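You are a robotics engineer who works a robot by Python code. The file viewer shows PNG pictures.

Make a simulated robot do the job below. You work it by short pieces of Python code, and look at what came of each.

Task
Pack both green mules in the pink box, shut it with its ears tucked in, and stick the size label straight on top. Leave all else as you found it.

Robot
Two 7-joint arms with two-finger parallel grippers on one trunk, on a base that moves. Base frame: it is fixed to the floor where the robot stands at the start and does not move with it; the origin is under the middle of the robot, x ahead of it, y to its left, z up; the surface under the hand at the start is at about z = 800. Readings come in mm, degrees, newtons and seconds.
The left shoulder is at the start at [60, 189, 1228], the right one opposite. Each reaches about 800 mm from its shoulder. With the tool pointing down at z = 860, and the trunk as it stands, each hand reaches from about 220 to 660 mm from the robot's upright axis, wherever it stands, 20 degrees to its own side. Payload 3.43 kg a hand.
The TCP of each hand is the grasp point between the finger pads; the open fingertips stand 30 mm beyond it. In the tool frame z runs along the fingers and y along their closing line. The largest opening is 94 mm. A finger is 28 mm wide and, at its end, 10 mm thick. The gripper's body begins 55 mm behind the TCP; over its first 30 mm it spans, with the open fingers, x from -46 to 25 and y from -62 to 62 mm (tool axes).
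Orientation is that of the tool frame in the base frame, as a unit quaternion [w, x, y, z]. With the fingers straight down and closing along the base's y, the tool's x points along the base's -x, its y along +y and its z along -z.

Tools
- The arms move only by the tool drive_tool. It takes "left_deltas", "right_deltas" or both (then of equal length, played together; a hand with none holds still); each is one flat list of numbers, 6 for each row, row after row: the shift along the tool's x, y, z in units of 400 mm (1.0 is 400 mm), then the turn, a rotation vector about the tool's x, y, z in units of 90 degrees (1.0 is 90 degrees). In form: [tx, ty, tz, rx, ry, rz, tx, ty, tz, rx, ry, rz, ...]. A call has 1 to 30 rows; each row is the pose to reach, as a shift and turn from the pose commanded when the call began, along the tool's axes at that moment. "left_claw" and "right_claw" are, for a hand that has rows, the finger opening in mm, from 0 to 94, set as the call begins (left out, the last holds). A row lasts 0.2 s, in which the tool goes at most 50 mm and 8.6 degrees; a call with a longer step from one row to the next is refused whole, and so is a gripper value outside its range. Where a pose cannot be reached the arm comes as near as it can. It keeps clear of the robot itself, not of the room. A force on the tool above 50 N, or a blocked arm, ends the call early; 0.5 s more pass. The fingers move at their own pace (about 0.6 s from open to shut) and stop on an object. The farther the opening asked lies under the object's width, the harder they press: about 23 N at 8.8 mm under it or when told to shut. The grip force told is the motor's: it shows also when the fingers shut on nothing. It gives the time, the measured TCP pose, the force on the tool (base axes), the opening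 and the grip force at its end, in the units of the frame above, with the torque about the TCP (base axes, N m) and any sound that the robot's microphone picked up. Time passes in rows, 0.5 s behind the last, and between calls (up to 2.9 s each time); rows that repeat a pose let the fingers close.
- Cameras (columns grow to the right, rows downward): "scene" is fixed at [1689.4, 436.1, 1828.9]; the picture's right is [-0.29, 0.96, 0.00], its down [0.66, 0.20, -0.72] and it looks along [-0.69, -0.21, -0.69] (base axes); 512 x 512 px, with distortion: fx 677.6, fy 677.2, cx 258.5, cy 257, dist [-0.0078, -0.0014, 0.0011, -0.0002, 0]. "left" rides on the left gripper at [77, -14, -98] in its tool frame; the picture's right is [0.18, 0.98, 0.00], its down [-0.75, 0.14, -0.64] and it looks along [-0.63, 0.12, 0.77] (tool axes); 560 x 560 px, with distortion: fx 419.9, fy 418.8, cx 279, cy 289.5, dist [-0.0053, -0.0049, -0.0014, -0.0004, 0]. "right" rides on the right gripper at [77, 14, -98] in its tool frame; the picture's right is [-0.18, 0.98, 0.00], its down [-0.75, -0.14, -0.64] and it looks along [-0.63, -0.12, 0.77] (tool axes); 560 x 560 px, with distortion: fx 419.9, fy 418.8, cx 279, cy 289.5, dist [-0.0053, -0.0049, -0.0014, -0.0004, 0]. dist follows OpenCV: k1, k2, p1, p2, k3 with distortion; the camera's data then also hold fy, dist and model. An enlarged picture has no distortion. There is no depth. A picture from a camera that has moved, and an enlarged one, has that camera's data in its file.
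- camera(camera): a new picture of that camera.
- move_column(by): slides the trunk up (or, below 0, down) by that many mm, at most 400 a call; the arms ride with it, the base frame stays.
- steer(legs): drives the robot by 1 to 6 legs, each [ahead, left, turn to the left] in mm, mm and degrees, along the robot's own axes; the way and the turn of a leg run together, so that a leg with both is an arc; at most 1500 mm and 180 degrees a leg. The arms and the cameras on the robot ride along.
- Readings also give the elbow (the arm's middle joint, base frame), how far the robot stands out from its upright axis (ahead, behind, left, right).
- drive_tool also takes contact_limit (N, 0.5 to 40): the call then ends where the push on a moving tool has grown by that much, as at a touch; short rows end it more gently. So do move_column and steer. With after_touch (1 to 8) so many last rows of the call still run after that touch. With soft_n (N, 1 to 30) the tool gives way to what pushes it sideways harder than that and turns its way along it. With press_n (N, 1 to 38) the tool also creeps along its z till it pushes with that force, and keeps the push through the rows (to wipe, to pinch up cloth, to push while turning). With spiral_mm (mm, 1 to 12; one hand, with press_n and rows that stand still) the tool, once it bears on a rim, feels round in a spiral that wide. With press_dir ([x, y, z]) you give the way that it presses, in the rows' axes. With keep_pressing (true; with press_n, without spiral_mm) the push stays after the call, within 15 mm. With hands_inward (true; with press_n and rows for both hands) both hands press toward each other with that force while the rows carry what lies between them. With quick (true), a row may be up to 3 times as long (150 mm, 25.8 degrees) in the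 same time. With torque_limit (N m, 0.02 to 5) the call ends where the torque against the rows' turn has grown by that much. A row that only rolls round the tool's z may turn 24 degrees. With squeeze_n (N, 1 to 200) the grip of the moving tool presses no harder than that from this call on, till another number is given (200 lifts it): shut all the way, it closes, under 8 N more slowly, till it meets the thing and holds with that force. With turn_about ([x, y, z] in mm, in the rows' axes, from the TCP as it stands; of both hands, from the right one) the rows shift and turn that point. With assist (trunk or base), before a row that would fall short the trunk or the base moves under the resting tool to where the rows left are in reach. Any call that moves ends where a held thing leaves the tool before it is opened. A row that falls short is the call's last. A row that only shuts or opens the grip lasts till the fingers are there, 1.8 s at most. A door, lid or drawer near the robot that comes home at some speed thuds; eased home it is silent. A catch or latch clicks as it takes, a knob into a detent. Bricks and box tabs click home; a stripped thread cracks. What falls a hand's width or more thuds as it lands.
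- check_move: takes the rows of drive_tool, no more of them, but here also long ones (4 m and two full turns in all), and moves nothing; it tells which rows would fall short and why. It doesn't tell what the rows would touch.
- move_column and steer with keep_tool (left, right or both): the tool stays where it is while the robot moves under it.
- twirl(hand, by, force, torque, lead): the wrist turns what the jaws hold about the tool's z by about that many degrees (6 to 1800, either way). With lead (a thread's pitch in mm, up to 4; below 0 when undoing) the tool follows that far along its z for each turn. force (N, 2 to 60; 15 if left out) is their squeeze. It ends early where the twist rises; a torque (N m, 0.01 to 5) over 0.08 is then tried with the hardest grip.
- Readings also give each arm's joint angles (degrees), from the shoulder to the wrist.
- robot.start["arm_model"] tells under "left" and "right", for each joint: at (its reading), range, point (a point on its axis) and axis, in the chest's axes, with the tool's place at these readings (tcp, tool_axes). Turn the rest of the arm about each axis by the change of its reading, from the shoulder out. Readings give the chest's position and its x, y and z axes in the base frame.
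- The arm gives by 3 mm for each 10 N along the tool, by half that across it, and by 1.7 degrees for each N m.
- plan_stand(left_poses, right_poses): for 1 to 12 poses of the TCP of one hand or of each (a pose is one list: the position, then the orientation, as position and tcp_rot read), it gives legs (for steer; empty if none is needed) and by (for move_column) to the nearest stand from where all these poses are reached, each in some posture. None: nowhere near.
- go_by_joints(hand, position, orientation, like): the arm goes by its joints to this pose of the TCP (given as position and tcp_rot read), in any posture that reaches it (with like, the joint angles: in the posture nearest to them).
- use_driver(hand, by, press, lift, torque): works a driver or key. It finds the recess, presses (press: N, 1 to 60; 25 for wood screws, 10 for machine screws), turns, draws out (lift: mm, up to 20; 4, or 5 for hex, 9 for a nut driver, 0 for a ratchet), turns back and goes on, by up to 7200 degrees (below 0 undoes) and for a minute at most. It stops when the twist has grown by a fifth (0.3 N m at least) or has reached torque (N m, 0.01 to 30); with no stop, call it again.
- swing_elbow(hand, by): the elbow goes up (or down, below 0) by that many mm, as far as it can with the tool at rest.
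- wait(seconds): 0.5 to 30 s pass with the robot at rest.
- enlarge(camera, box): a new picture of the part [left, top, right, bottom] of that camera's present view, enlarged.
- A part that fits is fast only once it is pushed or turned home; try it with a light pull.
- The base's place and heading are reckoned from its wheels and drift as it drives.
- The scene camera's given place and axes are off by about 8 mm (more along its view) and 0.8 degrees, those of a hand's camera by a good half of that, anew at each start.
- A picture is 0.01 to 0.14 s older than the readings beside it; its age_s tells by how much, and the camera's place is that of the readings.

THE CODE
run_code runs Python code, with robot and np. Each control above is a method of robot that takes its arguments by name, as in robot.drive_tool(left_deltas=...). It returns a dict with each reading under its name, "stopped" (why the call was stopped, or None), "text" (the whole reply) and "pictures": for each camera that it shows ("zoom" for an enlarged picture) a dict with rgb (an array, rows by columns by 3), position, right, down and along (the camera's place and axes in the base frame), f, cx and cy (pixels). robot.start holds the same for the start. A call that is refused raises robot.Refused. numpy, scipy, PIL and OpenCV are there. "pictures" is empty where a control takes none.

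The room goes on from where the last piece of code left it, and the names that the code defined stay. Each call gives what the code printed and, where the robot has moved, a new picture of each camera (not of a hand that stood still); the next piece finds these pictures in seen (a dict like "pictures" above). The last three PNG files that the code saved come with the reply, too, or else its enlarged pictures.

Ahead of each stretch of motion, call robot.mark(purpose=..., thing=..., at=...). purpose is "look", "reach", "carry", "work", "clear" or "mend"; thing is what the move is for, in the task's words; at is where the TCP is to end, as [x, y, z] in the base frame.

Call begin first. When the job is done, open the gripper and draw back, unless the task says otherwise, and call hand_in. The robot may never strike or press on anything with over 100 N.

Request:
begin()

```text
The code runs in /workdir/runs/start0.
t: 0.0
left_position: [469.0, 220.7, 1076.3]
left_tcp_rot: [-0.001, 0.001, 1.0, 0.0]
left_wrist_force: [0.3, 0.2, 0.1]
left_torque: [0.02, -0.03, 0.01]
left_opening: 94.0
left_gripper_force: 0.1
left_joint angles: [4.6, 25.6, 18.0, 94.9, 0.0, 41.5, -4.6]
left_elbow: [263.8, 204.0, 1462.7]
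right_position: [382.6, -160.3, 1086.5]
right_tcp_rot: [0.0, 0.0, 1.0, 0.0]
right_wrist_force: [-0.4, 0.5, 0.5]
right_torque: [0.03, -0.01, 0.0]
right_opening: 94.1
right_gripper_force: 0.1
right_joint angles: [-5.4, 14.8, 14.7, 118.6, 0.0, 32.0, 5.4]
right_elbow: [204.6, -171.5, 1501.5]
trunk travel left (down, up): [-800.0, 190.0]
robot x, y, heading: [0.5, 0.9, 0.2]
stands out: [515.0, 230.0, 284.0, 260.0]
chest position: [2.7, 0.5, 1227.7]
chest axes: [[1.0, 0.0, -0.0016], [0.0, 1.0, -0.0002], [0.0016, 0.0002, 1.0]]
at 0 s; pictures: scene, right, left
```

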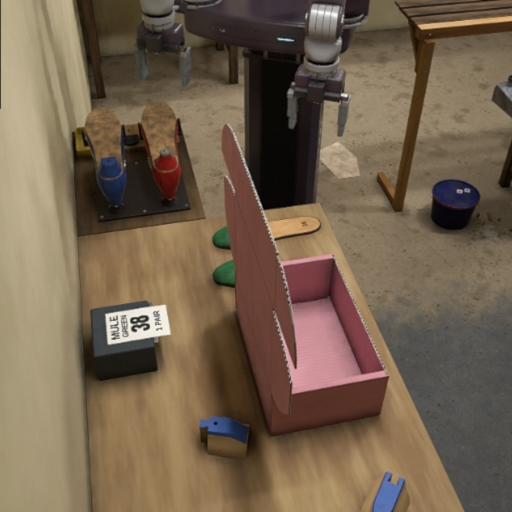

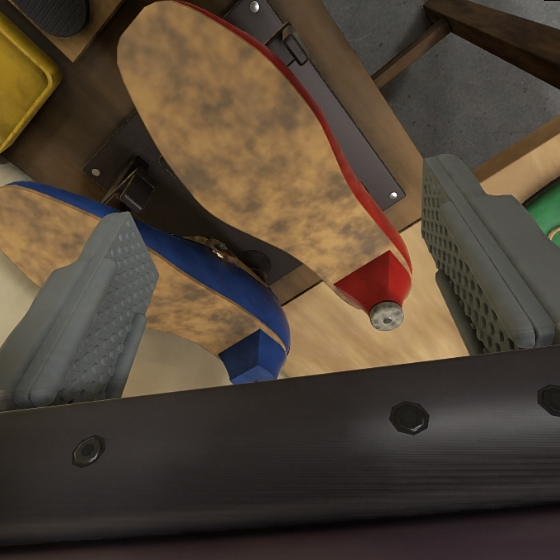

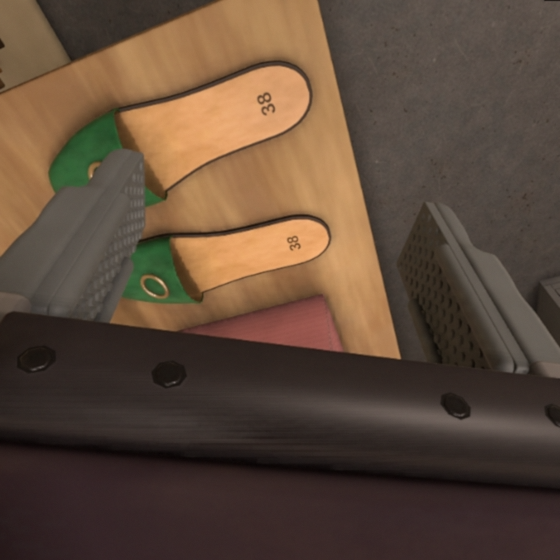

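```python
from PIL import Image
import cv2
print(robot.start.keys())
for k,v in robot.start['pictures'].items():
    print(k,{a:(b if a!='rgb' else b.shape) for a,b in v.items()})
print(robot.start['arm_model'])
z1=robot.enlarge(camera='scene',box=[190,110,420,440])
z2=robot.enlarge(camera='scene',box=[70,280,200,410])
z3=robot.enlarge(camera='scene',box=[190,190,350,350])
```

```text
dict_keys(['stopped', 'text', 't', 'left_position', 'left_tcp_rot', 'left_wrist_force', 'left_torque', 'left_opening', 'left_gripper_force', 'left_joint angles', 'left_elbow', 'right_position', 'right_tcp_rot', 'right_wrist_force', 'right_torque', 'right_opening', 'right_gripper_force', 'right_joint angles', 'right_elbow', 'trunk travel left (down, up)', 'robot x, y, heading', 'stands out', 'chest position', 'chest axes', 'pictures', 'arm_model'])
scene {'position': array([1689.4,  436.1, 1828.9]), 'right': array([-0.2888,  0.9574,  0.    ]), 'down': array([ 0.6607,  0.1993, -0.7237]), 'along': array([-0.6928, -0.209 , -0.6901]), 'f': 677.6, 'cx': 258.5, 'cy': 257.0, 'fy': 677.2, 'dist': array([-0.0078, -0.0014,  0.0011, -0.0002,  0.    ]), 'model': 'radial', 'age_s': 0.041, 'rgb': (512, 512, 3)}
right {'position': array([ 304.8, -145.1, 1185. ]), 'right': array([1.855e-01, 9.826e-01, 4.000e-04]), 'down': array([ 0.7535, -0.1425,  0.6418]), 'along': array([ 0.6307, -0.1187, -0.7669]), 'f': 419.9, 'cx': 279.0, 'cy': 289.5, 'fy': 418.8, 'dist': array([-0.0053, -0.0049, -0.0014, -0.0004,  0.    ]), 'model': 'radial', 'age_s': 0.026, 'rgb': (560, 560, 3)}
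left {'position': array([ 390.2,  208.6, 1175.4]), 'right': array([-1.847e-01,  9.828e-01,  2.000e-04]), 'down': array([0.755 , 0.1417, 0.6403]), 'along': array([ 0.6292,  0.1185, -0.7681]), 'f': 419.9, 'cx': 279.0, 'cy': 289.5, 'fy': 418.8, 'dist': array([-0.0053, -0.0049, -0.0014, -0.0004,  0.    ]), 'model': 'radial', 'age_s': 0.052, 'rgb': (560, 560, 3)}
{'left': {'at': [4.57, 25.58, 17.96, 94.89, 0.0, 41.53, -4.58], 'range': [[-129.0, 129.0], [-18.0, 155.0], [-26.0, 95.0], [2.0, 147.0], [-164.0, 164.0], [-115.0, 55.0], [-172.0, 172.0]], 'point': [[58.2, 188.6, -99.5], [58.0, 188.6, 0.5], [126.1, 194.1, 143.8], [260.0, 204.8, 235.3], [343.2, 211.4, 193.6], [465.1, 221.2, 56.2], [465.2, 221.2, -13.8]], 'axis': [[-0.0016, -0.0002, 1.0], [-0.0797, 0.9968, 0.0], [-0.0797, 0.9968, 0.0], [-0.0797, 0.9968, 0.0], [-0.6626, -0.053, 0.7471], [-0.0797, 0.9968, 0.0], [-0.0022, -0.0002, 1.0]], 'slides': [False, False, False, False, False, False, False], 'tcp': [465.5, 221.2, -148.8], 'tool_axes': [[-1.0, 0.0, -0.0022], [0.0, 1.0, 0.0002], [0.0022, 0.0002, -1.0]]}, 'right': {'at': [-5.36, 14.8, 14.65, 118.56, -0.01, 31.95, 5.37], 'range': [[-129.0, 129.0], [-18.0, 155.0], [-26.0, 95.0], [2.0, 147.0], [-164.0, 164.0], [-115.0, 55.0], [-172.0, 172.0]], 'point': [[58.2, -189.0, -99.5], [58.0, -189.0, 0.5], [98.1, -185.3, 154.0], [205.7, -175.2, 275.4], [280.8, -168.2, 220.5], [378.0, -159.0, 64.6], [378.2, -159.0, -5.4]], 'axis': [[0.0016, 0.0002, -1.0], [-0.0934, 0.9956, 0.0], [-0.0934, 0.9956, 0.0], [-0.0934, 0.9956, 0.0], [0.5288, 0.0496, -0.8473], [-0.0935, 0.9956, -0.0001], [0.0023, 0.0002, -1.0]], 'slides': [False, False, False, False, False, False, False], 'tcp': [378.5, -159.0, -140.4], 'tool_axes': [[-1.0, 0.0, -0.0023], [0.0, 1.0, 0.0002], [0.0023, 0.0002, -1.0]]}}
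at 0 s; pictures: 002_zoom.png, 003_zoom.png, 004_zoom.png
```

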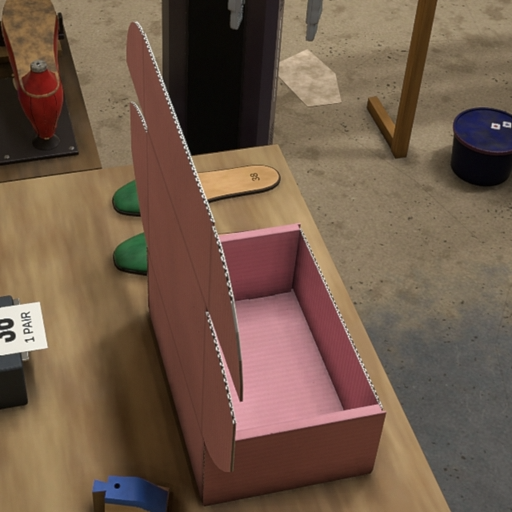

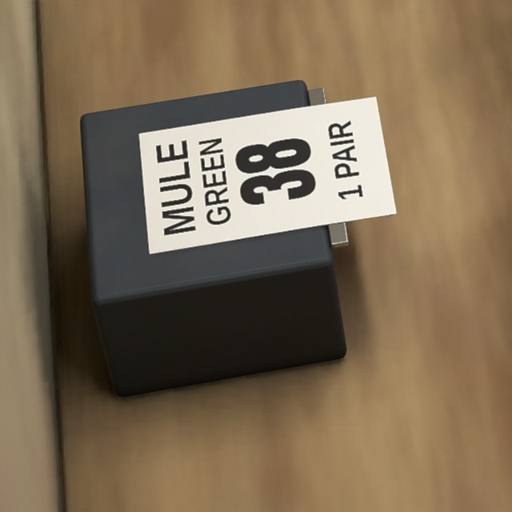

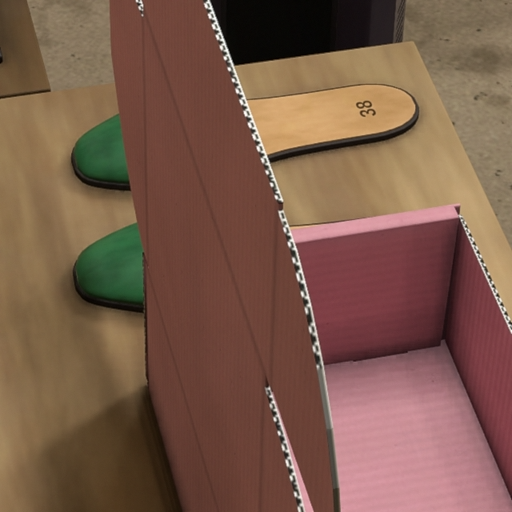

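```python
from scipy.spatial.transform import Rotation as Rot
np.set_printoptions(precision=1,suppress=True,linewidth=150)
def ray(p,u,v):
    fy=p.get('fy',p['f'])
    if 'dist' in p and p['dist'] is not None:
        K=np.array([[p['f'],0,p['cx']],[0,fy,p['cy']],[0,0,1.]])
        x,y=cv2.undistortPoints(np.array([[[u,v]]],float),K,np.array(p['dist'],float))[0,0]
    else:
        x=(u-p['cx'])/p['f'];y=(v-p['cy'])/fy
    d=np.array(p['along'])+x*np.array(p['right'])+y*np.array(p['down'])
    return np.array(p['position'],float),d/np.linalg.norm(d)
def onz(p,u,v,z):
    o,d=ray(p,u,v);return o+d*(z-o[2])/d[2]
def onplane(p,u,v,p0,n):
    o,d=ray(p,u,v);return o+d*np.dot(np.array(p0)-o,n)/np.dot(d,n)
def proj(p,X):
    X=np.array(X,float)-p['position']
    x=X@p['right']/(X@p['along']);y=X@p['down']/(X@p['along'])
    if 'dist' in p and p['dist'] is not None:
        k1,k2,p1,p2,k3=p['dist'];r2=x*x+y*y
        f=1+k1*r2+k2*r2*r2
        x,y=x*f+2*p1*x*y+p2*(r2+2*x*x),y*f+p1*(r2+2*y*y)+2*p2*x*y
    return np.array([p['cx']+p['f']*x,p['cy']+p.get('fy',p['f'])*y])
def tri(*obs):
    A=np.zeros((3,3));b=np.zeros(3);rs=[]
    for p,u,v in obs:
        o,d=ray(p,u,v);M=np.eye(3)-np.outer(d,d);A+=M;b+=M@o;rs.append((o,M))
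    X=np.linalg.solve(A,b)
    return X,[round(float(np.linalg.norm(M@(X-o))),1) for o,M in rs]
def zoom(cam,box,name=None,size=None):
    p=robot.enlarge(camera=cam,box=box)['pictures']['zoom']
    if name:
        im=Image.fromarray(p['rgb'])
        im.save(name)
    return p
S0=robot.start['pictures']
print({a:(b if a!='rgb' else b.shape) for a,b in z1['pictures']['zoom'].items()})
s=S0['scene']
for n,(u,v) in dict(tc=(317,203),te=(464,511),tback=(79,236),boxFL=(380,414),boxBL=(273,434),disp=(98,380),disp2=(158,371)).items():
    print(n,onz(s,u,v,800))
za=zoom('scene',[300,240,400,340]);zb=zoom('scene',[250,340,400,450]);zc=zoom('scene',[200,115,300,215])
```

```text
{'position': array([1689.4,  436.1, 1828.9]), 'right': array([-0.3,  1. ,  0. ]), 'down': array([ 0.7,  0.2, -0.7]), 'along': array([-0.7, -0.2, -0.7]), 'f': 1049.8, 'cx': 183.7, 'cy': 228.2, 'age_s': 0.041, 'rgb': (512, 512, 3)}
tc [435.8 204.7 800. ]
te [1119.6  603.6  800. ]
tback [ 707.9 -286.6  800. ]
boxFL [980.  446.8 800. ]
boxBL [1073.4  276.4  800. ]
disp [1057.6  -64.4  800. ]
disp2 [1006.6   33.8  800. ]
at 0 s; pictures: 005_zoom.png, 006_zoom.png, 007_zoom.png
```

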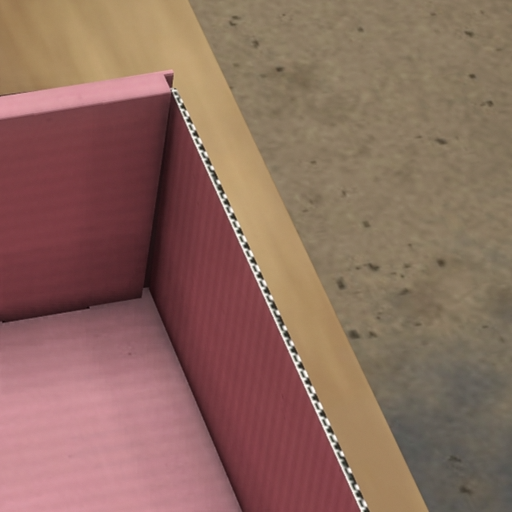

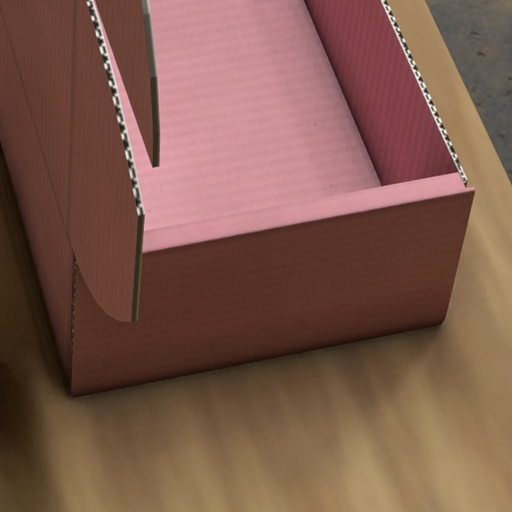

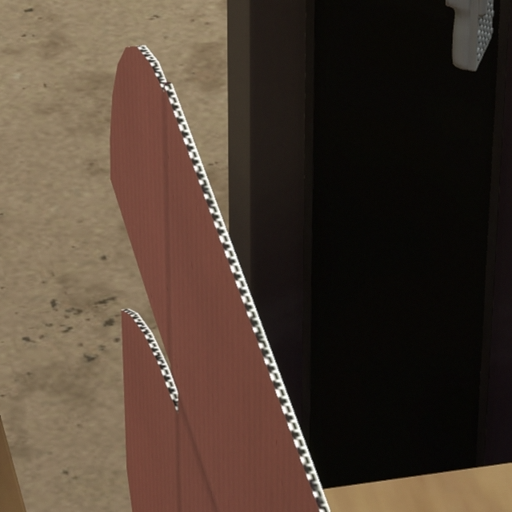

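```python
np.set_printoptions(precision=3,suppress=True,linewidth=150)
la=zoom('left',[30,40,350,360]);lb=zoom('left',[260,260,380,380]);lc=zoom('left',[90,190,250,350])
```

```text
at 0 s; pictures: 008_zoom.png, 009_zoom.png, 010_zoom.png
```

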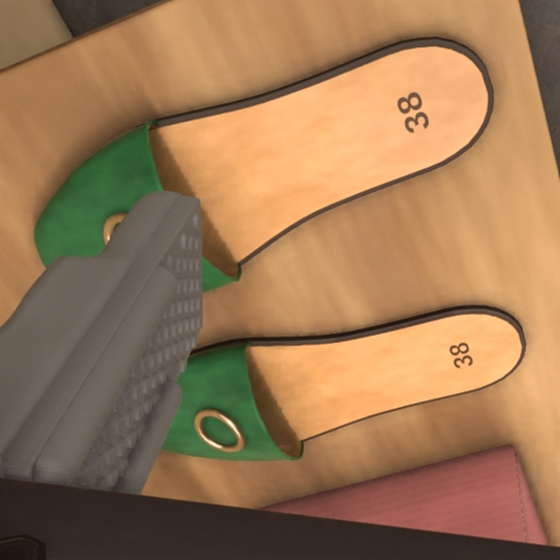

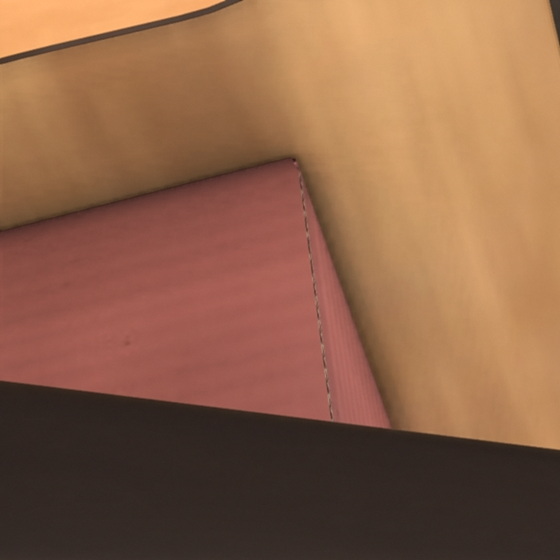

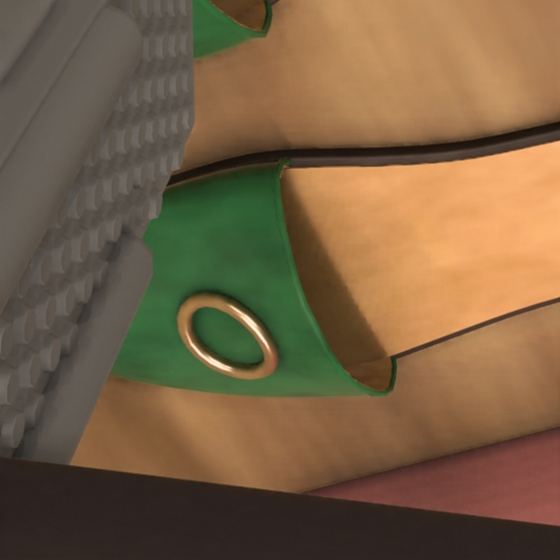

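```python
Z1=z1['pictures']['zoom'];Z2=z2['pictures']['zoom'];Z3=z3['pictures']['zoom']
print('38',tri((Z3,367,108),(la,413,111)))
print('heel',tri((Z3,417,104),(la,489,86)))
print('box bottom corner (left cam)',onz(lb,295,158,800))
print('box bottom near front',onz(zb,443,323,800),'near back',onz(zb,72,395,800))
for nm,uv in dict(heel1=(491,88),toe1=(36,228),a=(156,122),b=(240,268),heel2=(525,340),c=(247,342),d=(302,445),w1=(330,82),w1b=(360,197),w2=(400,324),w2b=(400,412)).items():
    print(nm,onz(la,*uv,810))
for nm,uv in dict(toe1=(71,158),toe2=(74,280),heel1=(418,106)).items():
    print(nm,onz(Z3,*uv,808))
# heights
def height(p,u,v,xy):
    o,d=ray(p,u,v);t=np.dot(np.array(xy)-o[:2],d[:2])/np.dot(d[:2],d[:2]);X=o+t*d;return X,np.linalg.norm(X[:2]-xy)
A=onz(zb,443,323,800);B=onz(zb,72,395,800)
print(height(zb,474,189,A[:2]),height(zb,76,257,B[:2]))
sa=zoom('scene',[200,215,280,295]);sb=zoom('scene',[255,270,325,420]);sc=zoom('scene',[350,350,410,410])
```

```text
38 (array([502.63 , 205.034, 787.856]), [13.2, 13.2])
heel (array([484.744, 239.355, 787.142]), [13.9, 13.9])
box bottom corner (left cam) [694.773 318.916 800.   ]
box bottom near front [981.445 446.7   800.   ] near back [1077.687  274.293  800.   ]
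heel1 [477.138 251.471 810.   ]
toe1 [588.188  32.139 810.   ]
a [521.578  97.178 810.   ]
b [591.696 138.01  810.   ]
heel2 [607.644 303.149 810.   ]
c [639.155 142.839 810.   ]
d [713.197 180.192 810.   ]
w1 [488.401 177.479 810.   ]
w1b [540.113 197.692 810.   ]
w2 [610.471 229.377 810.   ]
w2b [674.108 239.311 810.   ]
toe1 [639.625  10.732 808.   ]
toe2 [752.493  53.075 808.   ]
heel1 [514.749 231.396 808.   ]
(array([981.457, 447.432, 915.467]), np.float64(0.7321120971953414)) (array([1077.6  ,  274.621,  919.612]), np.float64(0.3399990199608166))
at 0 s; pictures: 011_zoom.png, 012_zoom.png, 013_zoom.png
```

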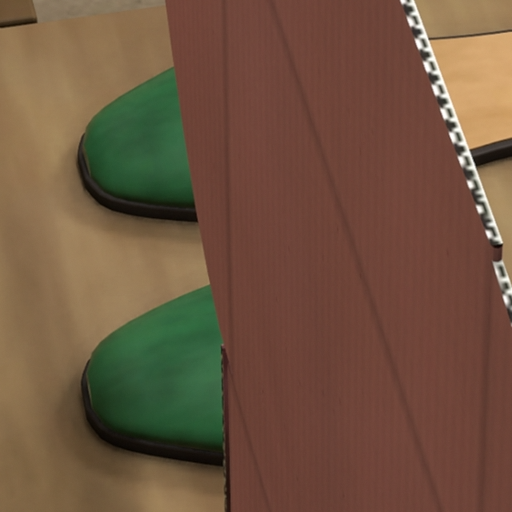

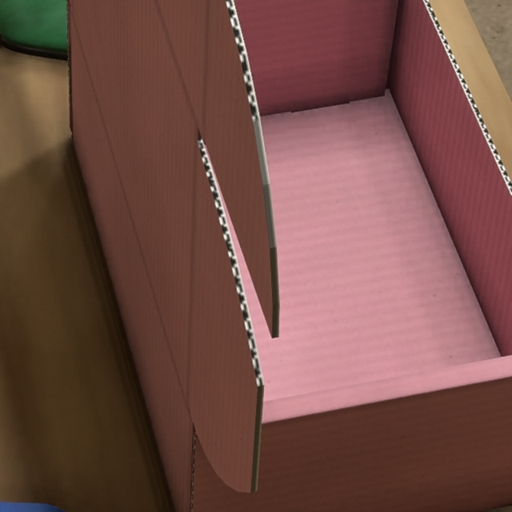

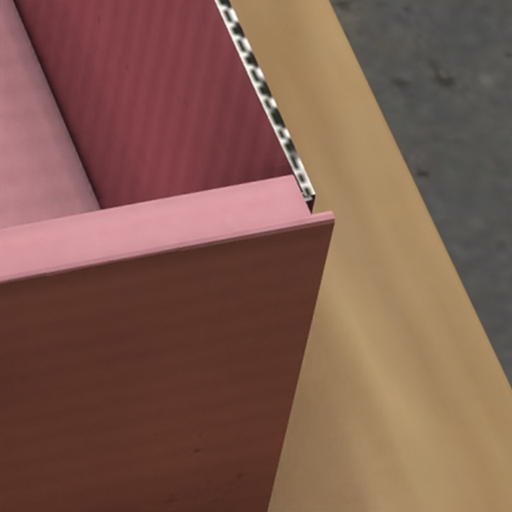

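```python
fa=zoom('scene',[275,65,360,150]);fb=zoom('scene',[122,10,207,95]);fc=zoom('scene',[312,0,512,260])
for X in [(469,220.7-52,1046.3),(469,220.7+52,1046.3)]: print(proj(fa,X))
for X in [(382.6,-160.3-52,1056.5),(382.6,-160.3+52,1056.5)]: print(proj(fb,X))
for n,uv in dict(leg=(398,211),leg2=(380,180),bucket=(452,228),bucketR=(474,215),gl=(505,187),paper=(340,160),edge=(512,300),e2=(512,500)).items(): print(n,onz(s,*uv,0))
print('gray',onz(s,494,95,750),onz(s,494,95,500))
```

```text
[173.436 327.544]
[462.863 374.257]
[192.327 365.938]
[443.968 404.488]
leg [-585.717  363.828    0.   ]
leg2 [-777.829  255.863   -0.   ]
bucket [-541.105  591.776    0.   ]
bucketR [-652.012  672.676   -0.   ]
gl [-887.24   790.486    0.   ]
paper [-875.425   54.506    0.   ]
edge [-196.881  839.31     0.   ]
e2 [604.019 862.258   0.   ]
gray [-299.141  596.253  750.   ] [-759.92   633.363  500.   ]
at 0 s; pictures: 014_zoom.png, 015_zoom.png, 016_zoom.png
```

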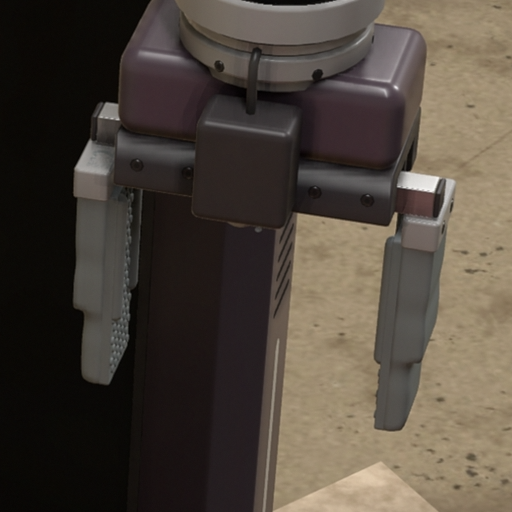

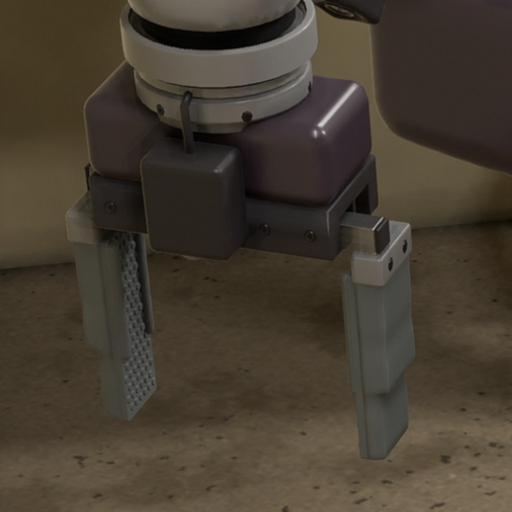

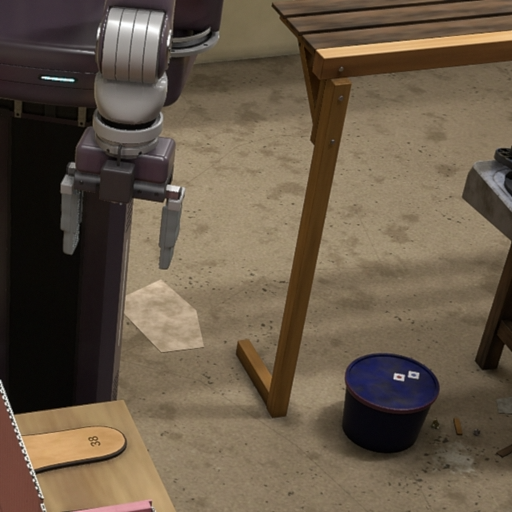

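```python
from scipy.optimize import least_squares
def adj(p,x):
    q=dict(p);R=Rot.from_rotvec(np.radians(x[3:6])).as_matrix()
    q['position']=np.array(p['position'])+x[:3]
    for k in('right','down','along'):q[k]=R@np.array(p[k])
    return q
obs=[(fa,(469,220.7-52,1046.3),(103,368)),(fa,(469,220.7+52,1046.3),(396,414)),(fb,(382.6,-160.3-52,1056.5),(131,403)),(fb,(382.6,-160.3+52,1056.5),(385,443))]
def res(x):
    r=[]
    for p,X,uv in obs: r+=list((proj(adj(p,x),X)-uv)/6)
    r+=list(np.array(tri((adj(Z3,x),367,108),(la,413,111))[1])/2.5)
    for (b,t) in [((443,323),(474,189)),((72,395),(76,257))]:
        q=adj(zb,x);A=onz(q,*b,800);r.append(height(q,*t,A[:2])[1]/1.)
    r+=list(x[:3]/8)+list(x[3:]/0.8)
    return np.array(r)
o=least_squares(res,np.zeros(6));XS=o.x;print(XS,o.fun)
sc_=lambda p:adj(p,XS)
print('38',tri((sc_(Z3),367,108),(la,413,111)))
A=onz(sc_(zb),443,323,800);B=onz(sc_(zb),72,395,800);C=onz(lb,295,158,800)
print(A,B,C,np.linalg.norm(A-B),np.linalg.norm(A-C),height(sc_(zb),474,189,A[:2]))
T1=onz(sc_(zb),474,189,915);T2=onz(sc_(za),173,72,915);print(T1,T2,np.linalg.norm(T1-T2),np.degrees(np.arctan2(*(T1-T2)[1::-1])),np.degrees(np.arctan2(*(A-B)[1::-1])))
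for n,(u,v) in dict(tc=(317,203),te=(464,511),tback=(79,236)).items(): print(n,onz(sc_(s),u,v,800))
q=sc_(Z2);D1=onz(q,346,356,800);D2=onz(q,117,396,800);print('disp',D1,D2,height(q,330,265,D1[:2]),height(q,95,302,D2[:2]))
```

```text
[-0.55   5.535  3.251  0.308  0.554 -0.513] [ 0.832 -0.195 -0.074 -0.019 -0.079  0.158 -0.54   0.016  0.6    0.6    0.144  0.566 -0.069  0.692  0.406  0.385  0.692 -0.642]
38 (array([495.644, 216.047, 804.763]), [1.5, 1.5])
[963.944 464.351 800.   ] [1060.714  289.635  800.   ] [694.773 318.916 800.   ] 199.72584184374506 305.94903215708644 (array([963.949, 464.495, 915.18 ]), np.float64(0.14401678487205127))
[963.807 464.5   915.   ] [697.62  315.972 915.   ] 304.82098885423585 29.160880448671765 118.98070575458415
tc [405.683 224.019 800.   ]
te [1105.187  621.458  800.   ]
tback [ 682.304 -272.942  800.   ]
disp [986.061  47.266 800.   ] [1038.699  -47.228  800.   ] (array([986.527,  46.439, 868.609]), np.float64(0.9489662338223945)) (array([1038.257,  -46.639,  870.336]), np.float64(0.7363888354619524))
at 0 s; pictures: none, as the robot has not moved
```

```python
np.set_printoptions(precision=1,suppress=True,linewidth=150)
th=np.radians(29.1);U=np.array([np.cos(th),np.sin(th),0]);N=np.array([-np.sin(th),np.cos(th),0]);EZ=np.array([0,0,1.])
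O=(T1+T2)/2;O[2]=800
def tob(X): d=np.array(X)-O;return np.array([d@U,d@N,d[2]])
def frb(b): return O+b[0]*U+b[1]*N+b[2]*EZ
print(O)
pts=dict(hinge_near=(sb,194,426),crease_near=(sb,199,134),dust_top_near=(sb,260,385),dust_bot_near=(sb,253,491),ear_tip_near=(sb,276,336),ear2=(sb,274,248),ear3=(sb,267,185),ear4=(sb,258,118),
 crease_far=(zc,178,408),dust_top_far=(zc,125,311),ear_tip_far=(zc,111,178),flap_top_far=(zc,167,84),ear_top_far=(zc,136,46),hinge_far=(sa,224,346),flap_top_near=(sa,497,250))
for lean in (0,4,8,12):
    print('lean',lean)
    a=np.radians(lean);d=np.sin(a)*N+np.cos(a)*EZ;n=np.cos(a)*N-np.sin(a)*EZ;H=frb([0,-199,116])
    for k,(p,u,v) in pts.items():
        X=onplane(sc_(p),u,v,H,n);print('  ',k,round((X-H)@U,1),round((X-H)@d,1))
q=sc_(Z2)
for uv in [(139,133),(376,97),(397,213),(149,253),(304,81),(331,262),(82,115),(94,301),(324,88),(347,241)]: print(uv,tob(onz(q,*uv,870)))
for n,(u,v) in dict(tc=(317,203),te=(464,511),tback=(79,236),blue1=(210,455),blue2=(247,457),blue3=(390,480)).items(): print(n,tob(onz(sc_(s),u,v,800)))
```

```text
[830.7 390.2 800. ]
lean 0
   hinge_near 144.5 -6.0
   crease_near 135.6 191.3
   dust_top_near 242.0 156.2
   dust_bot_near 242.3 82.1
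   ear_tip_near 257.5 207.9
   ear2 247.6 248.3
   ear3 234.1 268.7
   ear4 218.0 288.2
   crease_far -147.8 184.5
   dust_top_far -249.9 152.0
   ear_tip_far -270.9 196.7
   flap_top_far -155.5 309.3
   ear_top_far -210.5 289.6
   hinge_far -161.0 -9.6
   flap_top_near 147.9 311.5
lean 4
   hinge_near 145.7 -4.4
   crease_near 97.5 148.4
   dust_top_near 216.3 119.8
   dust_bot_near 229.1 61.6
   ear_tip_near 223.8 162.1
   ear2 206.0 196.1
   ear3 187.6 213.6
   ear4 166.4 230.5
   crease_far -200.8 142.8
   dust_top_far -297.9 116.5
   ear_tip_far -335.3 152.9
   flap_top_far -248.7 249.1
   ear_top_far -302.3 231.8
   hinge_far -158.3 -7.0
   flap_top_near 84.6 251.1
lean 8
   hinge_near 146.3 -3.5
   crease_near 73.2 121.7
   dust_top_near 200.2 97.6
   dust_bot_near 221.1 49.5
   ear_tip_near 202.1 133.4
   ear2 178.7 162.7
   ear3 156.9 178.0
   ear4 131.8 192.9
   crease_far -234.4 117.0
   dust_top_far -327.8 94.8
   ear_tip_far -376.3 125.5
   flap_top_far -311.7 209.4
   ear_top_far -363.9 194.0
   hinge_far -156.8 -5.5
   flap_top_near 41.7 211.1
lean 12
   hinge_near 146.7 -2.9
   crease_near 56.3 103.5
   dust_top_near 189.2 82.7
   dust_bot_near 215.8 41.5
   ear_tip_near 186.9 113.8
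   ear2 159.3 139.6
   ear3 134.8 153.2
   ear4 106.9 166.5
   crease_far -257.8 99.4
   dust_top_far -348.5 80.3
   ear_tip_far -405.0 106.9
   flap_top_far -357.7 181.3
   ear_top_far -408.3 167.5
   hinge_far -155.8 -4.6
   flap_top_near 10.5 182.9
(139, 133) [-131.2 -456.9   70. ]
(376, 97) [-130.2 -342.4   70. ]
(397, 213) [ -54.3 -342.    70. ]
(149, 253) [ -55. -457.   70.]
(304, 81) [-148.4 -375.6   70. ]
(331, 262) [ -31.6 -375.5   70. ]
(82, 115) [-149.  -483.1   70. ]
(94, 301) [ -32.1 -483.1   70. ]
(324, 88) [-141.6 -366.6   70. ]
(347, 241) [ -42.4 -366.9   70. ]
tc [-452.2   61.5    0. ]
te [352.3  68.5   0. ]
tback [-452.2 -507.3    0. ]
blue1 [ 165.7 -309.7    0. ]
blue2 [ 183.  -249.3    0. ]
blue3 [275.8 -27.7   0. ]
at 0 s; pictures: none, as the robot has not moved
```

```python
def projN(p,X):
    X=np.asarray(X,float)-p['position']
    zc_=X@p['along'];x=X@p['right']/zc_;y=X@p['down']/zc_
    if 'dist' in p and p['dist'] is not None:
        k1,k2,p1,p2,k3=p['dist'];r2=x*x+y*y;f=1+k1*r2+k2*r2*r2
        x,y=x*f+2*p1*x*y+p2*(r2+2*x*x),y*f+p1*(r2+2*y*y)+2*p2*x*y
    return np.stack([p['cx']+p['f']*x,p['cy']+p.get('fy',p['f'])*y],-1)
def rect(p,P0,ea,eb,ar,br,sc=2.5,name=None,grid=20):
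    a=np.arange(ar[0],ar[1],np.sign(ar[1]-ar[0])/sc);b=np.arange(br[0],br[1],np.sign(br[1]-br[0])/sc)
    Aa,Bb=np.meshgrid(a,b);X=P0+Aa[...,None]*ea+Bb[...,None]*eb
    uv=projN(p,X).astype(np.float32)
    im=cv2.remap(p['rgb'],uv[...,0],uv[...,1],cv2.INTER_CUBIC)
    ov=im.copy()
    for g in range(int(np.ceil(min(ar)/grid))*grid,int(max(ar)),grid):
        c=int(round(abs(g-ar[0])*sc));cv2.line(ov,(c,0),(c,im.shape[0]),(0,255,255),1)
    for g in range(int(np.ceil(min(br)/grid))*grid,int(max(br)),grid):
        c=int(round(abs(g-br[0])*sc));cv2.line(ov,(0,c),(im.shape[1],c),(0,255,255),1)
    im=cv2.addWeighted(im,.75,ov,.25,0)
    for g in range(int(np.ceil(min(ar)/grid))*grid,int(max(ar)),grid):
        c=int(round(abs(g-ar[0])*sc));cv2.putText(im,str(g),(c-14,10),0,.33,(255,255,0),1)
    for g in range(int(np.ceil(min(br)/grid))*grid,int(max(br)),grid):
        c=int(round(abs(g-br[0])*sc));cv2.putText(im,str(g),(0,c+3),0,.33,(255,255,0),1)
    if name: Image.fromarray(im).save(name)
    return im
rect(la,frb([0,0,8]),U,N,(-140,-460),(-250,70),2.8,'top.png');
ld=zoom('left',[200,50,320,170])
print(tri((sc_(Z3),367,108),(la,413,111)))
```

```text
(array([495.6, 216. , 804.8]), [1.5, 1.5])
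at 0 s; pictures: top.png
```

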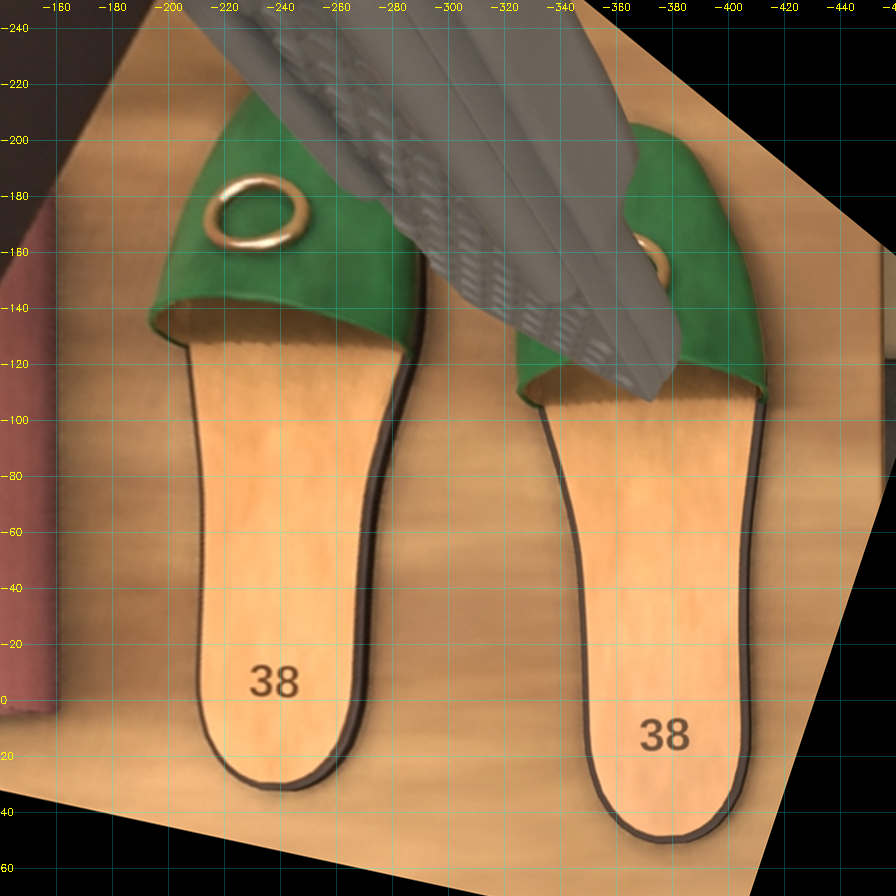

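```python
print('toes',tob(onz(sc_(sa),80,155,808)),tob(onz(sc_(sa),83,385,808)))
print('wall top',[tob(onz(sc_(sc),*uv,915)) for uv in [(296,175),(312,213),(334,219),(330,211),(315,195),(0,228),(0,281)]])
print('red heel',tri((S0['right'],386,316),(sc_(s),167,150)))
AM=robot.start['arm_model']
def fk(h,q):
    m=AM[h];R=np.eye(3);t=np.zeros(3);pts=[]
    for i in range(7):
        p=np.array(m['point'][i]);a=np.array(m['axis'][i]);a=a/np.linalg.norm(a)
        pts.append(R@p+t)
        Ri=Rot.from_rotvec(a*np.radians(q[i]-m['at'][i])).as_matrix()
        t=R@(p-Ri@p)+t;R=R@Ri
    return R@np.array(m['tcp'])+t,R@np.array(m['tool_axes']).T,np.array(pts)
def ik(h,P,R,q0=None):
    m=AM[h];lo,hi=np.array(m['range']).T;q0=np.array(m['at'] if q0 is None else q0,float)
    def f(q):
        p,r,_=fk(h,q);return np.r_[p-P,Rot.from_matrix(r@R.T).as_rotvec()*300,(q-q0)*0.003]
    o=least_squares(f,np.clip(q0,lo+1.1,hi-1.1),bounds=(lo+1,hi-1))
    return o.x,np.linalg.norm(o.fun[:6])
def toolR(z,x):
    z=np.array(z,float);z/=np.linalg.norm(z);x=np.array(x,float);x=x-z*(x@z);x/=np.linalg.norm(x);return np.c_[x,np.cross(z,x),z]
def rotv(ax,deg): ax=np.array(ax,float);return Rot.from_rotvec(ax/np.linalg.norm(ax)*np.radians(deg)).as_matrix()
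# box frame (U,N,z above table) -> chest frame, robot facing the box at (u0,n0)
Mb=np.array([[0,-1,0],[1,0,0],[0,0,1.]])
def test(h,pb,Rb,n0,u0=0,tz=0,q0=None,show=''):
    P=Mb@(np.array(pb,float)-[u0,n0,428+tz]);q,e=ik(h,P,Mb@Rb,q0);pts=(fk(h,q)[2]@Mb)+[u0,n0,428+tz]
    print(show,h,'n0',n0,'tz',tz,'err %.1f'%e,q.round(0),'elbow',pts[3].round(0),'wrist',pts[5].round(0));return q
c30,s30=np.cos(np.radians(30)),.5
for n0 in (360,400,440):
    test('left',[8,-145,32],toolR([0,0,-1],[1,0,0]),n0,show='mule back')
    test('right',[-240,-75,32],toolR([0,0,-1],[0,1,0]),n0,show='mule2')
    q=test('left',[215,-199,260],toolR([-c30,0,-s30],[0,0,-1]),n0,show='dust flat')
    q=test('left',[141,-125,260],toolR([0,-c30,-s30],[0,0,-1]),n0,show='dust 90')
    q=test('left',[141,-40,165],toolR([0,-c30,-s30],[0,0,-1]),n0,show='dust low')
for n0 in (440,500,560):
  for tz in (0,-100,100):
    q=test('left',[148,85,70],toolR([0,-1,-.2],[0,0,-1]),n0,tz=tz,show='ear in')
```

```text
toes [-366.6 -211.3    8. ] [-252.2 -230.4    8. ]
wall top [array([141.4,  -3.1, 115. ]), array([150.8,  -3.3, 115. ]), array([153.1,   0.4, 115. ]), array([151.1,   0.3, 115. ]), array([146.8,  -1.2, 115. ]), array([141. , -64.2, 115. ]), array([153.1, -68.3, 115. ])]
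red heel (array([ 523.4, -106.8,  965.7]), [1.4, 1.4])
mule back left n0 360 tz 0 err 0.0 [-22.  72.  15.  62.   0.  31. -68.] elbow [ 72.  13. 450.] wrist [   8. -145.  237.]
mule2 right n0 360 tz 0 err 0.0 [ 8. 60. 21. 89. -0. 10. -8.] elbow [-229.    5.  498.] wrist [-240.  -75.  237.]
dust flat left n0 360 tz 0 err 113.2 [  17.   60.  -12.  101.   63.   54. -149.] elbow [270.  37. 591.] wrist [ 321. -128.  381.]
dust 90 left n0 360 tz 0 err 0.0 [-11.  11.  52. 110.  12. -53.  -2.] elbow [154. 119. 627.] wrist [141.  53. 363.]
dust low left n0 360 tz 0 err 0.0 [-16.  19.  74. 103.  14. -75.   4.] elbow [130. 102. 538.] wrist [141. 138. 268.]
mule back left n0 400 tz 0 err 0.0 [-20.  82.   7.  50.   0.  41. -70.] elbow [ 79.  45. 419.] wrist [   8. -145.  237.]
mule2 right n0 400 tz 0 err 0.0 [ 7. 65. 16. 82. -0. 17. -7.] elbow [-226.   38.  485.] wrist [-240.  -75.  237.]
dust flat left n0 400 tz 0 err 122.8 [  15.   63.  -12.   93.   63.   54. -145.] elbow [265.  67. 576.] wrist [ 316. -117.  381.]
dust 90 left n0 400 tz 0 err 0.0 [ -9.  17.  47. 105.  11. -48.  -3.] elbow [156. 141. 620.] wrist [141.  53. 363.]
dust low left n0 400 tz 0 err 0.0 [-13.  23.  67. 100.  12. -70.   2.] elbow [138. 126. 540.] wrist [141. 138. 268.]
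mule back left n0 440 tz 0 err 1.7 [-19. 101. -12.  37.   0.  54. -71.] elbow [ 86.  84. 367.] wrist [   9. -143.  237.]
mule2 right n0 440 tz 0 err 0.0 [ 6. 72. 11. 73. -0. 25. -6.] elbow [-224.   71.  467.] wrist [-240.  -75.  237.]
dust flat left n0 440 tz 0 err 133.1 [  14.   66.  -12.   84.   63.   54. -140.] elbow [260.  97. 558.] wrist [ 311. -103.  380.]
dust 90 left n0 440 tz 0 err 0.0 [ -8.  23.  42.  98.  10. -43.  -3.] elbow [157. 164. 611.] wrist [141.  53. 363.]
dust low left n0 440 tz 0 err 0.0 [-11.  28.  60.  96.  11. -64.   1.] elbow [144. 152. 540.] wrist [141. 138. 268.]
ear in left n0 440 tz 0 err 0.0 [ -23.   61.   79.   70.   24. -107.   12.] elbow [105. 185. 360.] wrist [148. 286. 110.]
ear in left n0 440 tz -100 err 0.0 [ -23.   26.   91.   89.   23. -103.   10.] elbow [112. 202. 367.] wrist [148. 286. 110.]
ear in left n0 440 tz 100 err 0.0 [ -23.   93.   59.   57.   23. -105.   11.] elbow [109. 195. 365.] wrist [148. 286. 110.]
ear in left n0 500 tz 0 err 0.0 [ -15.   61.   71.   71.   15. -101.    6.] elbow [130. 216. 373.] wrist [148. 286. 110.]
ear in left n0 500 tz -100 err 0.0 [-15.  30.  81.  88.  14. -97.   5.] elbow [134. 233. 378.] wrist [148. 286. 110.]
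ear in left n0 500 tz 100 err 0.0 [-15.  91.  53.  56.  15. -98.   5.] elbow [132. 226. 376.] wrist [148. 286. 110.]
ear in left n0 560 tz 0 err 0.0 [-11.  63.  61.  70.  10. -93.   3.] elbow [142. 254. 381.] wrist [148. 286. 110.]
ear in left n0 560 tz -100 err 0.0 [-11.  36.  70.  86.  10. -89.   2.] elbow [145. 269. 383.] wrist [148. 286. 110.]
ear in left n0 560 tz 100 err 0.0 [-11.  92.  45.  54.  10. -90.   2.] elbow [144. 266. 382.] wrist [148. 286. 110.]
at 0 s; pictures: none, as the robot has not moved
```

```python
from scipy.ndimage import gaussian_filter1d
from scipy.spatial.transform import Slerp
def q2R(q): return Rot.from_quat([q[1],q[2],q[3],q[0]]).as_matrix()
def R2q(R): x,y,z,w=Rot.from_matrix(R).as_quat();return [w,x,y,z]
last=robot.start;cmd={}
def meas(h,r=None):
    r=r or last;return np.array(r[h+'_position'],float),q2R(r[h+'_tcp_rot'])
def sync(hs=('left','right')):
    for h in hs: cmd[h]=meas(h)
sync()
def ang(A,B): return np.degrees(np.linalg.norm(Rot.from_matrix(A.T@B).as_rotvec()))
def dense(w,v,om,blend):
    c=[0]
    for (p0,r0),(p1,r1) in zip(w[:-1],w[1:]): c.append(c[-1]+max(np.linalg.norm(p1-p0)/v,ang(r0,r1)/om,1e-4))
    c=np.array(c);s_=np.linspace(0,c[-1],600)
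    P=np.stack([np.interp(s_,c,[p[i] for p,_ in w]) for i in range(3)],1)
    Q=Slerp(c,Rot.from_matrix([r for _,r in w]))(np.clip(s_,0,c[-1])).as_quat()
    for i in range(1,len(Q)):
        if Q[i]@Q[i-1]<0:Q[i]*=-1
    if blend>0 and len(w)>2:
        sg=min(blend/c[-1]*600,120);k=int(4*sg)+1
        def sm(A): return gaussian_filter1d(np.pad(A,((k,k),(0,0)),mode='reflect',reflect_type='odd'),sg,axis=0)[k:-k]
        P=sm(P);Q=sm(Q);Q/=np.linalg.norm(Q,axis=1)[:,None]
    return P,Q,c[-1]
def plan(paths,v=40,om=7.5,blend=0.6,ease=True,start=None):
    st=start or cmd
    D={h:dense([st[h]]+[(np.array(p,float),r) for p,r in w],v,om,blend) for h,w in paths.items()}
    L=max(d[2] for d in D.values());n=max(1,int(np.ceil(L+(1.3 if ease and L>1.5 else 0))))
    wt=np.ones(n)
    if ease and L>1.5: wt[0]=.6;wt[-1]=.4;wt[-2]=min(wt[-2],.8)
    f=np.cumsum(wt)/wt.sum()*599;out={}
    for h,(P,Q,_) in D.items():
        out[h]=[]
        for x in f:
            i=min(int(x),598);a=x-i;q=Q[i]*(1-a)+Q[i+1]*a
            out[h].append((P[i]*(1-a)+P[i+1]*a,Rot.from_quat(q/np.linalg.norm(q)).as_matrix()))
    return out
def rows(h,poses,st=None):
    P0,R0=(st or cmd)[h];o=[]
    for p,r in poses: o+=list(R0.T@(p-P0)/400)+list(np.degrees(Rot.from_matrix(R0.T@r).as_rotvec())/90)
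    return [float(x) for x in o]
def check(pl):
    n=len(next(iter(pl.values())));idx=np.unique(np.linspace(0,n-1,min(n,30)).round().astype(int))
    return robot.check_move(**{h+'_deltas':rows(h,[w[i] for i in idx]) for h,w in pl.items()})['text']
def rep(r=None,hs=('left','right')):
    r=r or last
    print('t',r['t'],'stopped',r['stopped'],{k:v for k,v in r.items() if 'sound' in k})
    for h in hs:
        p,R=meas(h,r);print(' ',h,'box',tob(p),'err',(p-cmd[h][0]).round(1),round(ang(R,cmd[h][1]),1),'F(U,N,z)',(np.array([U,N,EZ])@r[h+'_wrist_force']).round(1),'T',np.round(np.array([U,N,EZ])@r[h+'_torque'],2).tolist(),'open',r[h+'_opening'],r[h+'_gripper_force'],'q',np.round(r[h+'_joint angles']).astype(int).tolist())
def run(pl,claw={},hold=0,**kw):
    global last
    pl={h:list(w)+[w[-1]]*hold for h,w in pl.items()};n=len(next(iter(pl.values())))
    for a in range(0,n,30):
        args={h+'_deltas':rows(h,w[a:a+30]) for h,w in pl.items()}
        if a==0: args.update({h+'_claw':c for h,c in claw.items()})
        last=robot.drive_tool(**args,**kw)
        if last['stopped']:
            sync(pl.keys());print(last['text'][:600]);break
        for h,w in pl.items(): cmd[h]=w[a:a+30][-1]
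    return last
def B(p,R): return frb(p),np.c_[U,N,EZ]@R
DOWN=[0,0,-1]
Rm1=toolR(DOWN,[-0.03,1,0])
pl=plan({'left':[B([-376,-50,130],Rm1),B([-376,-56,75],Rm1)]})
print(check(pl))
robot.mark(purpose='reach',thing='first green mule',at=frb([-376,-56,32]).tolist())
run(pl,claw={'left':82});rep();print(last['text'])
```

```text
every row is in reach
t 3.2 stopped None {}
  left box [-375.5  -55.5   75.9] err [0.2 0.7 0.9] 0.3 F(U,N,z) [-0.4 -1.3 -0.1] T [0.01, 0.0, 0.03] open 82.2 0.1 q [-4, 60, 20, 69, 0, 30, -55]
  right box [-659.2 -263.5  286.6] err [ 0.3 -0.3  0.1] 0.0 F(U,N,z) [-0.5 -0.3  0.9] T [-0.02, 0.03, -0.01] open 94.1 0.0 q [-5, 15, 15, 119, 0, 32, 5]
t: 3.2
left_position: [529.6, 159.1, 875.9]
left_tcp_rot: [-0.001, 0.493, 0.87, 0.002]
left_wrist_force: [0.3, -1.3, -0.1]
left_torque: [0.01, 0.01, 0.03]
left_opening: 82.2
left_gripper_force: 0.1
left_joint angles: [-3.8, 60.5, 19.8, 69.2, -0.5, 30.3, -54.8]
left_elbow: [363.6, 169.1, 1300.0]
right_position: [382.9, -160.6, 1086.6]
right_tcp_rot: [0.0, 0.0, 1.0, 0.0]
right_wrist_force: [-0.3, -0.5, 0.9]
right_torque: [-0.03, 0.02, -0.01]
right_opening: 94.1
right_gripper_force: 0.0
right_joint angles: [-5.3, 14.8, 14.6, 118.6, 0.0, 32.1, 5.4]
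right_elbow: [204.6, -171.5, 1501.5]
left joints allow a turn about the tool's z of: [110.0, -220.0]
trunk travel left (down, up): [-800.0, 190.0]
robot x, y, heading: [0.5, 0.9, 0.2]
stands out: [585.0, 230.0, 259.0, 260.0]
chest position: [3.2, 0.3, 1227.7]
chest axes: [[1.0, 0.0, -0.002], [0.0, 1.0, 0.0], [0.002, 0.0, 1.0]]
at 3 s; pictures: scene, left
```

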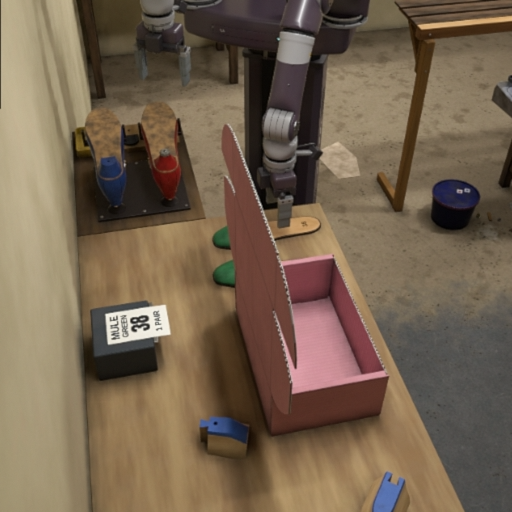

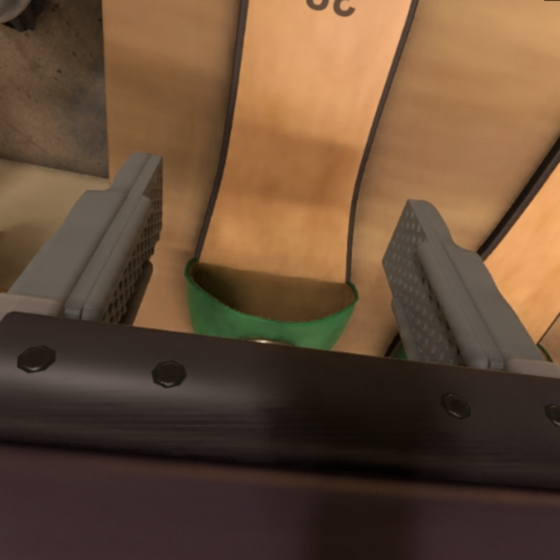

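```python
L1=seen['left']
for z in (6,10,14):
    print(z,[tob(onz(L1,*uv,800+z)) for uv in [(240,0),(417,0),(222,160),(357,180),(196,258),(350,284)]])
a=rect(L1,frb([0,0,8]),U,N,(-320,-440),(-130,30),3.5);b=rect(la,frb([0,0,8]),U,N,(-320,-440),(-130,30),3.5)
Image.fromarray(np.hstack([a,b])).save('top.png')
```

```text
6 [array([-402.4,    4.9,    6. ]), array([-344.5,   18. ,    6. ]), array([-400.9,  -51.6,    6. ]), array([-342.7,  -47.9,    6. ]), array([-406.7, -104.4,    6. ]), array([-326.8, -103.8,    6. ])]
10 [array([-402.2,    5.3,   10. ]), array([-345.7,   18.1,   10. ]), array([-400.7,  -49.9,   10. ]), array([-343.9,  -46.2,   10. ]), array([-406.4, -101.4,   10. ]), array([-328.4, -100.8,   10. ])]
14 [array([-402. ,    5.7,   14. ]), array([-346.8,   18.2,   14. ]), array([-400.5,  -48.1,   14. ]), array([-345.1,  -44.6,   14. ]), array([-406.1,  -98.4,   14. ]), array([-330. ,  -97.9,   14. ])]
at 3 s; pictures: top.png
```

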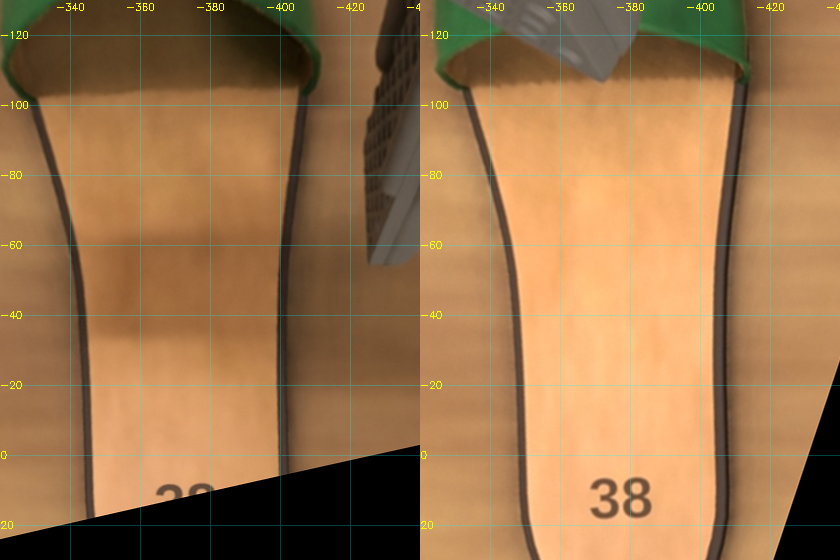

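```python
def tp(h,x,r=None): p,R=meas(h,r);return p+R@np.array(x,float)
print([proj(L1,tp('left',[14,y,30])) for y in(-51.1,-41.1,41.1,51.1)])
CAL={'left':[],'right':[]}
CAL['left'].append((zoom('left',[110,130,220,240]),zoom('left',[365,180,475,290]),meas('left'),last['left_opening']))
Rm1=toolR(DOWN,[-0.03,1,0])
run(plan({'left':[B([-374,-57,42],Rm1)]},v=25))
pl=plan({'left':[B([-374,-57,25],Rm1)]},v=2,ease=False)
run(pl,contact_limit=4);rep(hs=['left'])
```

```text
[array([133. , 167.5]), array([164.3, 172.9]), array([402.4, 214.3]), array([429.2, 219. ])]
t: 6.3
left_position: [532.0, 158.5, 831.4]
left_tcp_rot: [-0.001, 0.492, 0.871, 0.002]
left_wrist_force: [0.3, 0.3, -0.1]
left_torque: [-0.04, -0.01, 0.01]
left_opening: 82.2
left_gripper_force: 0.1
left_joint angles: [-3.8, 69.0, 19.1, 62.7, -0.4, 29.1, -54.8]
left_elbow: [364.9, 166.0, 1253.5]
right_position: [382.8, -160.6, 1086.7]
right_tcp_rot: [0.0, 0.0, 1.0, 0.0]
right_wrist_force: [0.2, -0.7, 0.8]
right_torque: [0.02, 0.01, 0.01]
right_opening: 94.1
right_gripper_force: 0.2
right_joint angles: [-5.4, 14.7, 14.6, 118.6, 0.0, 32.0, 5.4]
right_elbow: [204.6, -171.5, 1501.5]
left joints a
t 6.3 stopped stopped in row 9 (left hand): the force on the tool changed by as much as was asked; the commanded pose now lies on the row's line, as far along as the tool got {}
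  left box [-373.7  -57.2   31.4] err [0. 0. 0.] 0.0 F(U,N,z) [ 0.4  0.1 -0.1] T [-0.04, 0.01, 0.01] open 82.2 0.1 q [-4, 69, 19, 63, 0, 29, -55]
at 6 s; pictures: scene, left, 021_zoom.png, 022_zoom.png
```

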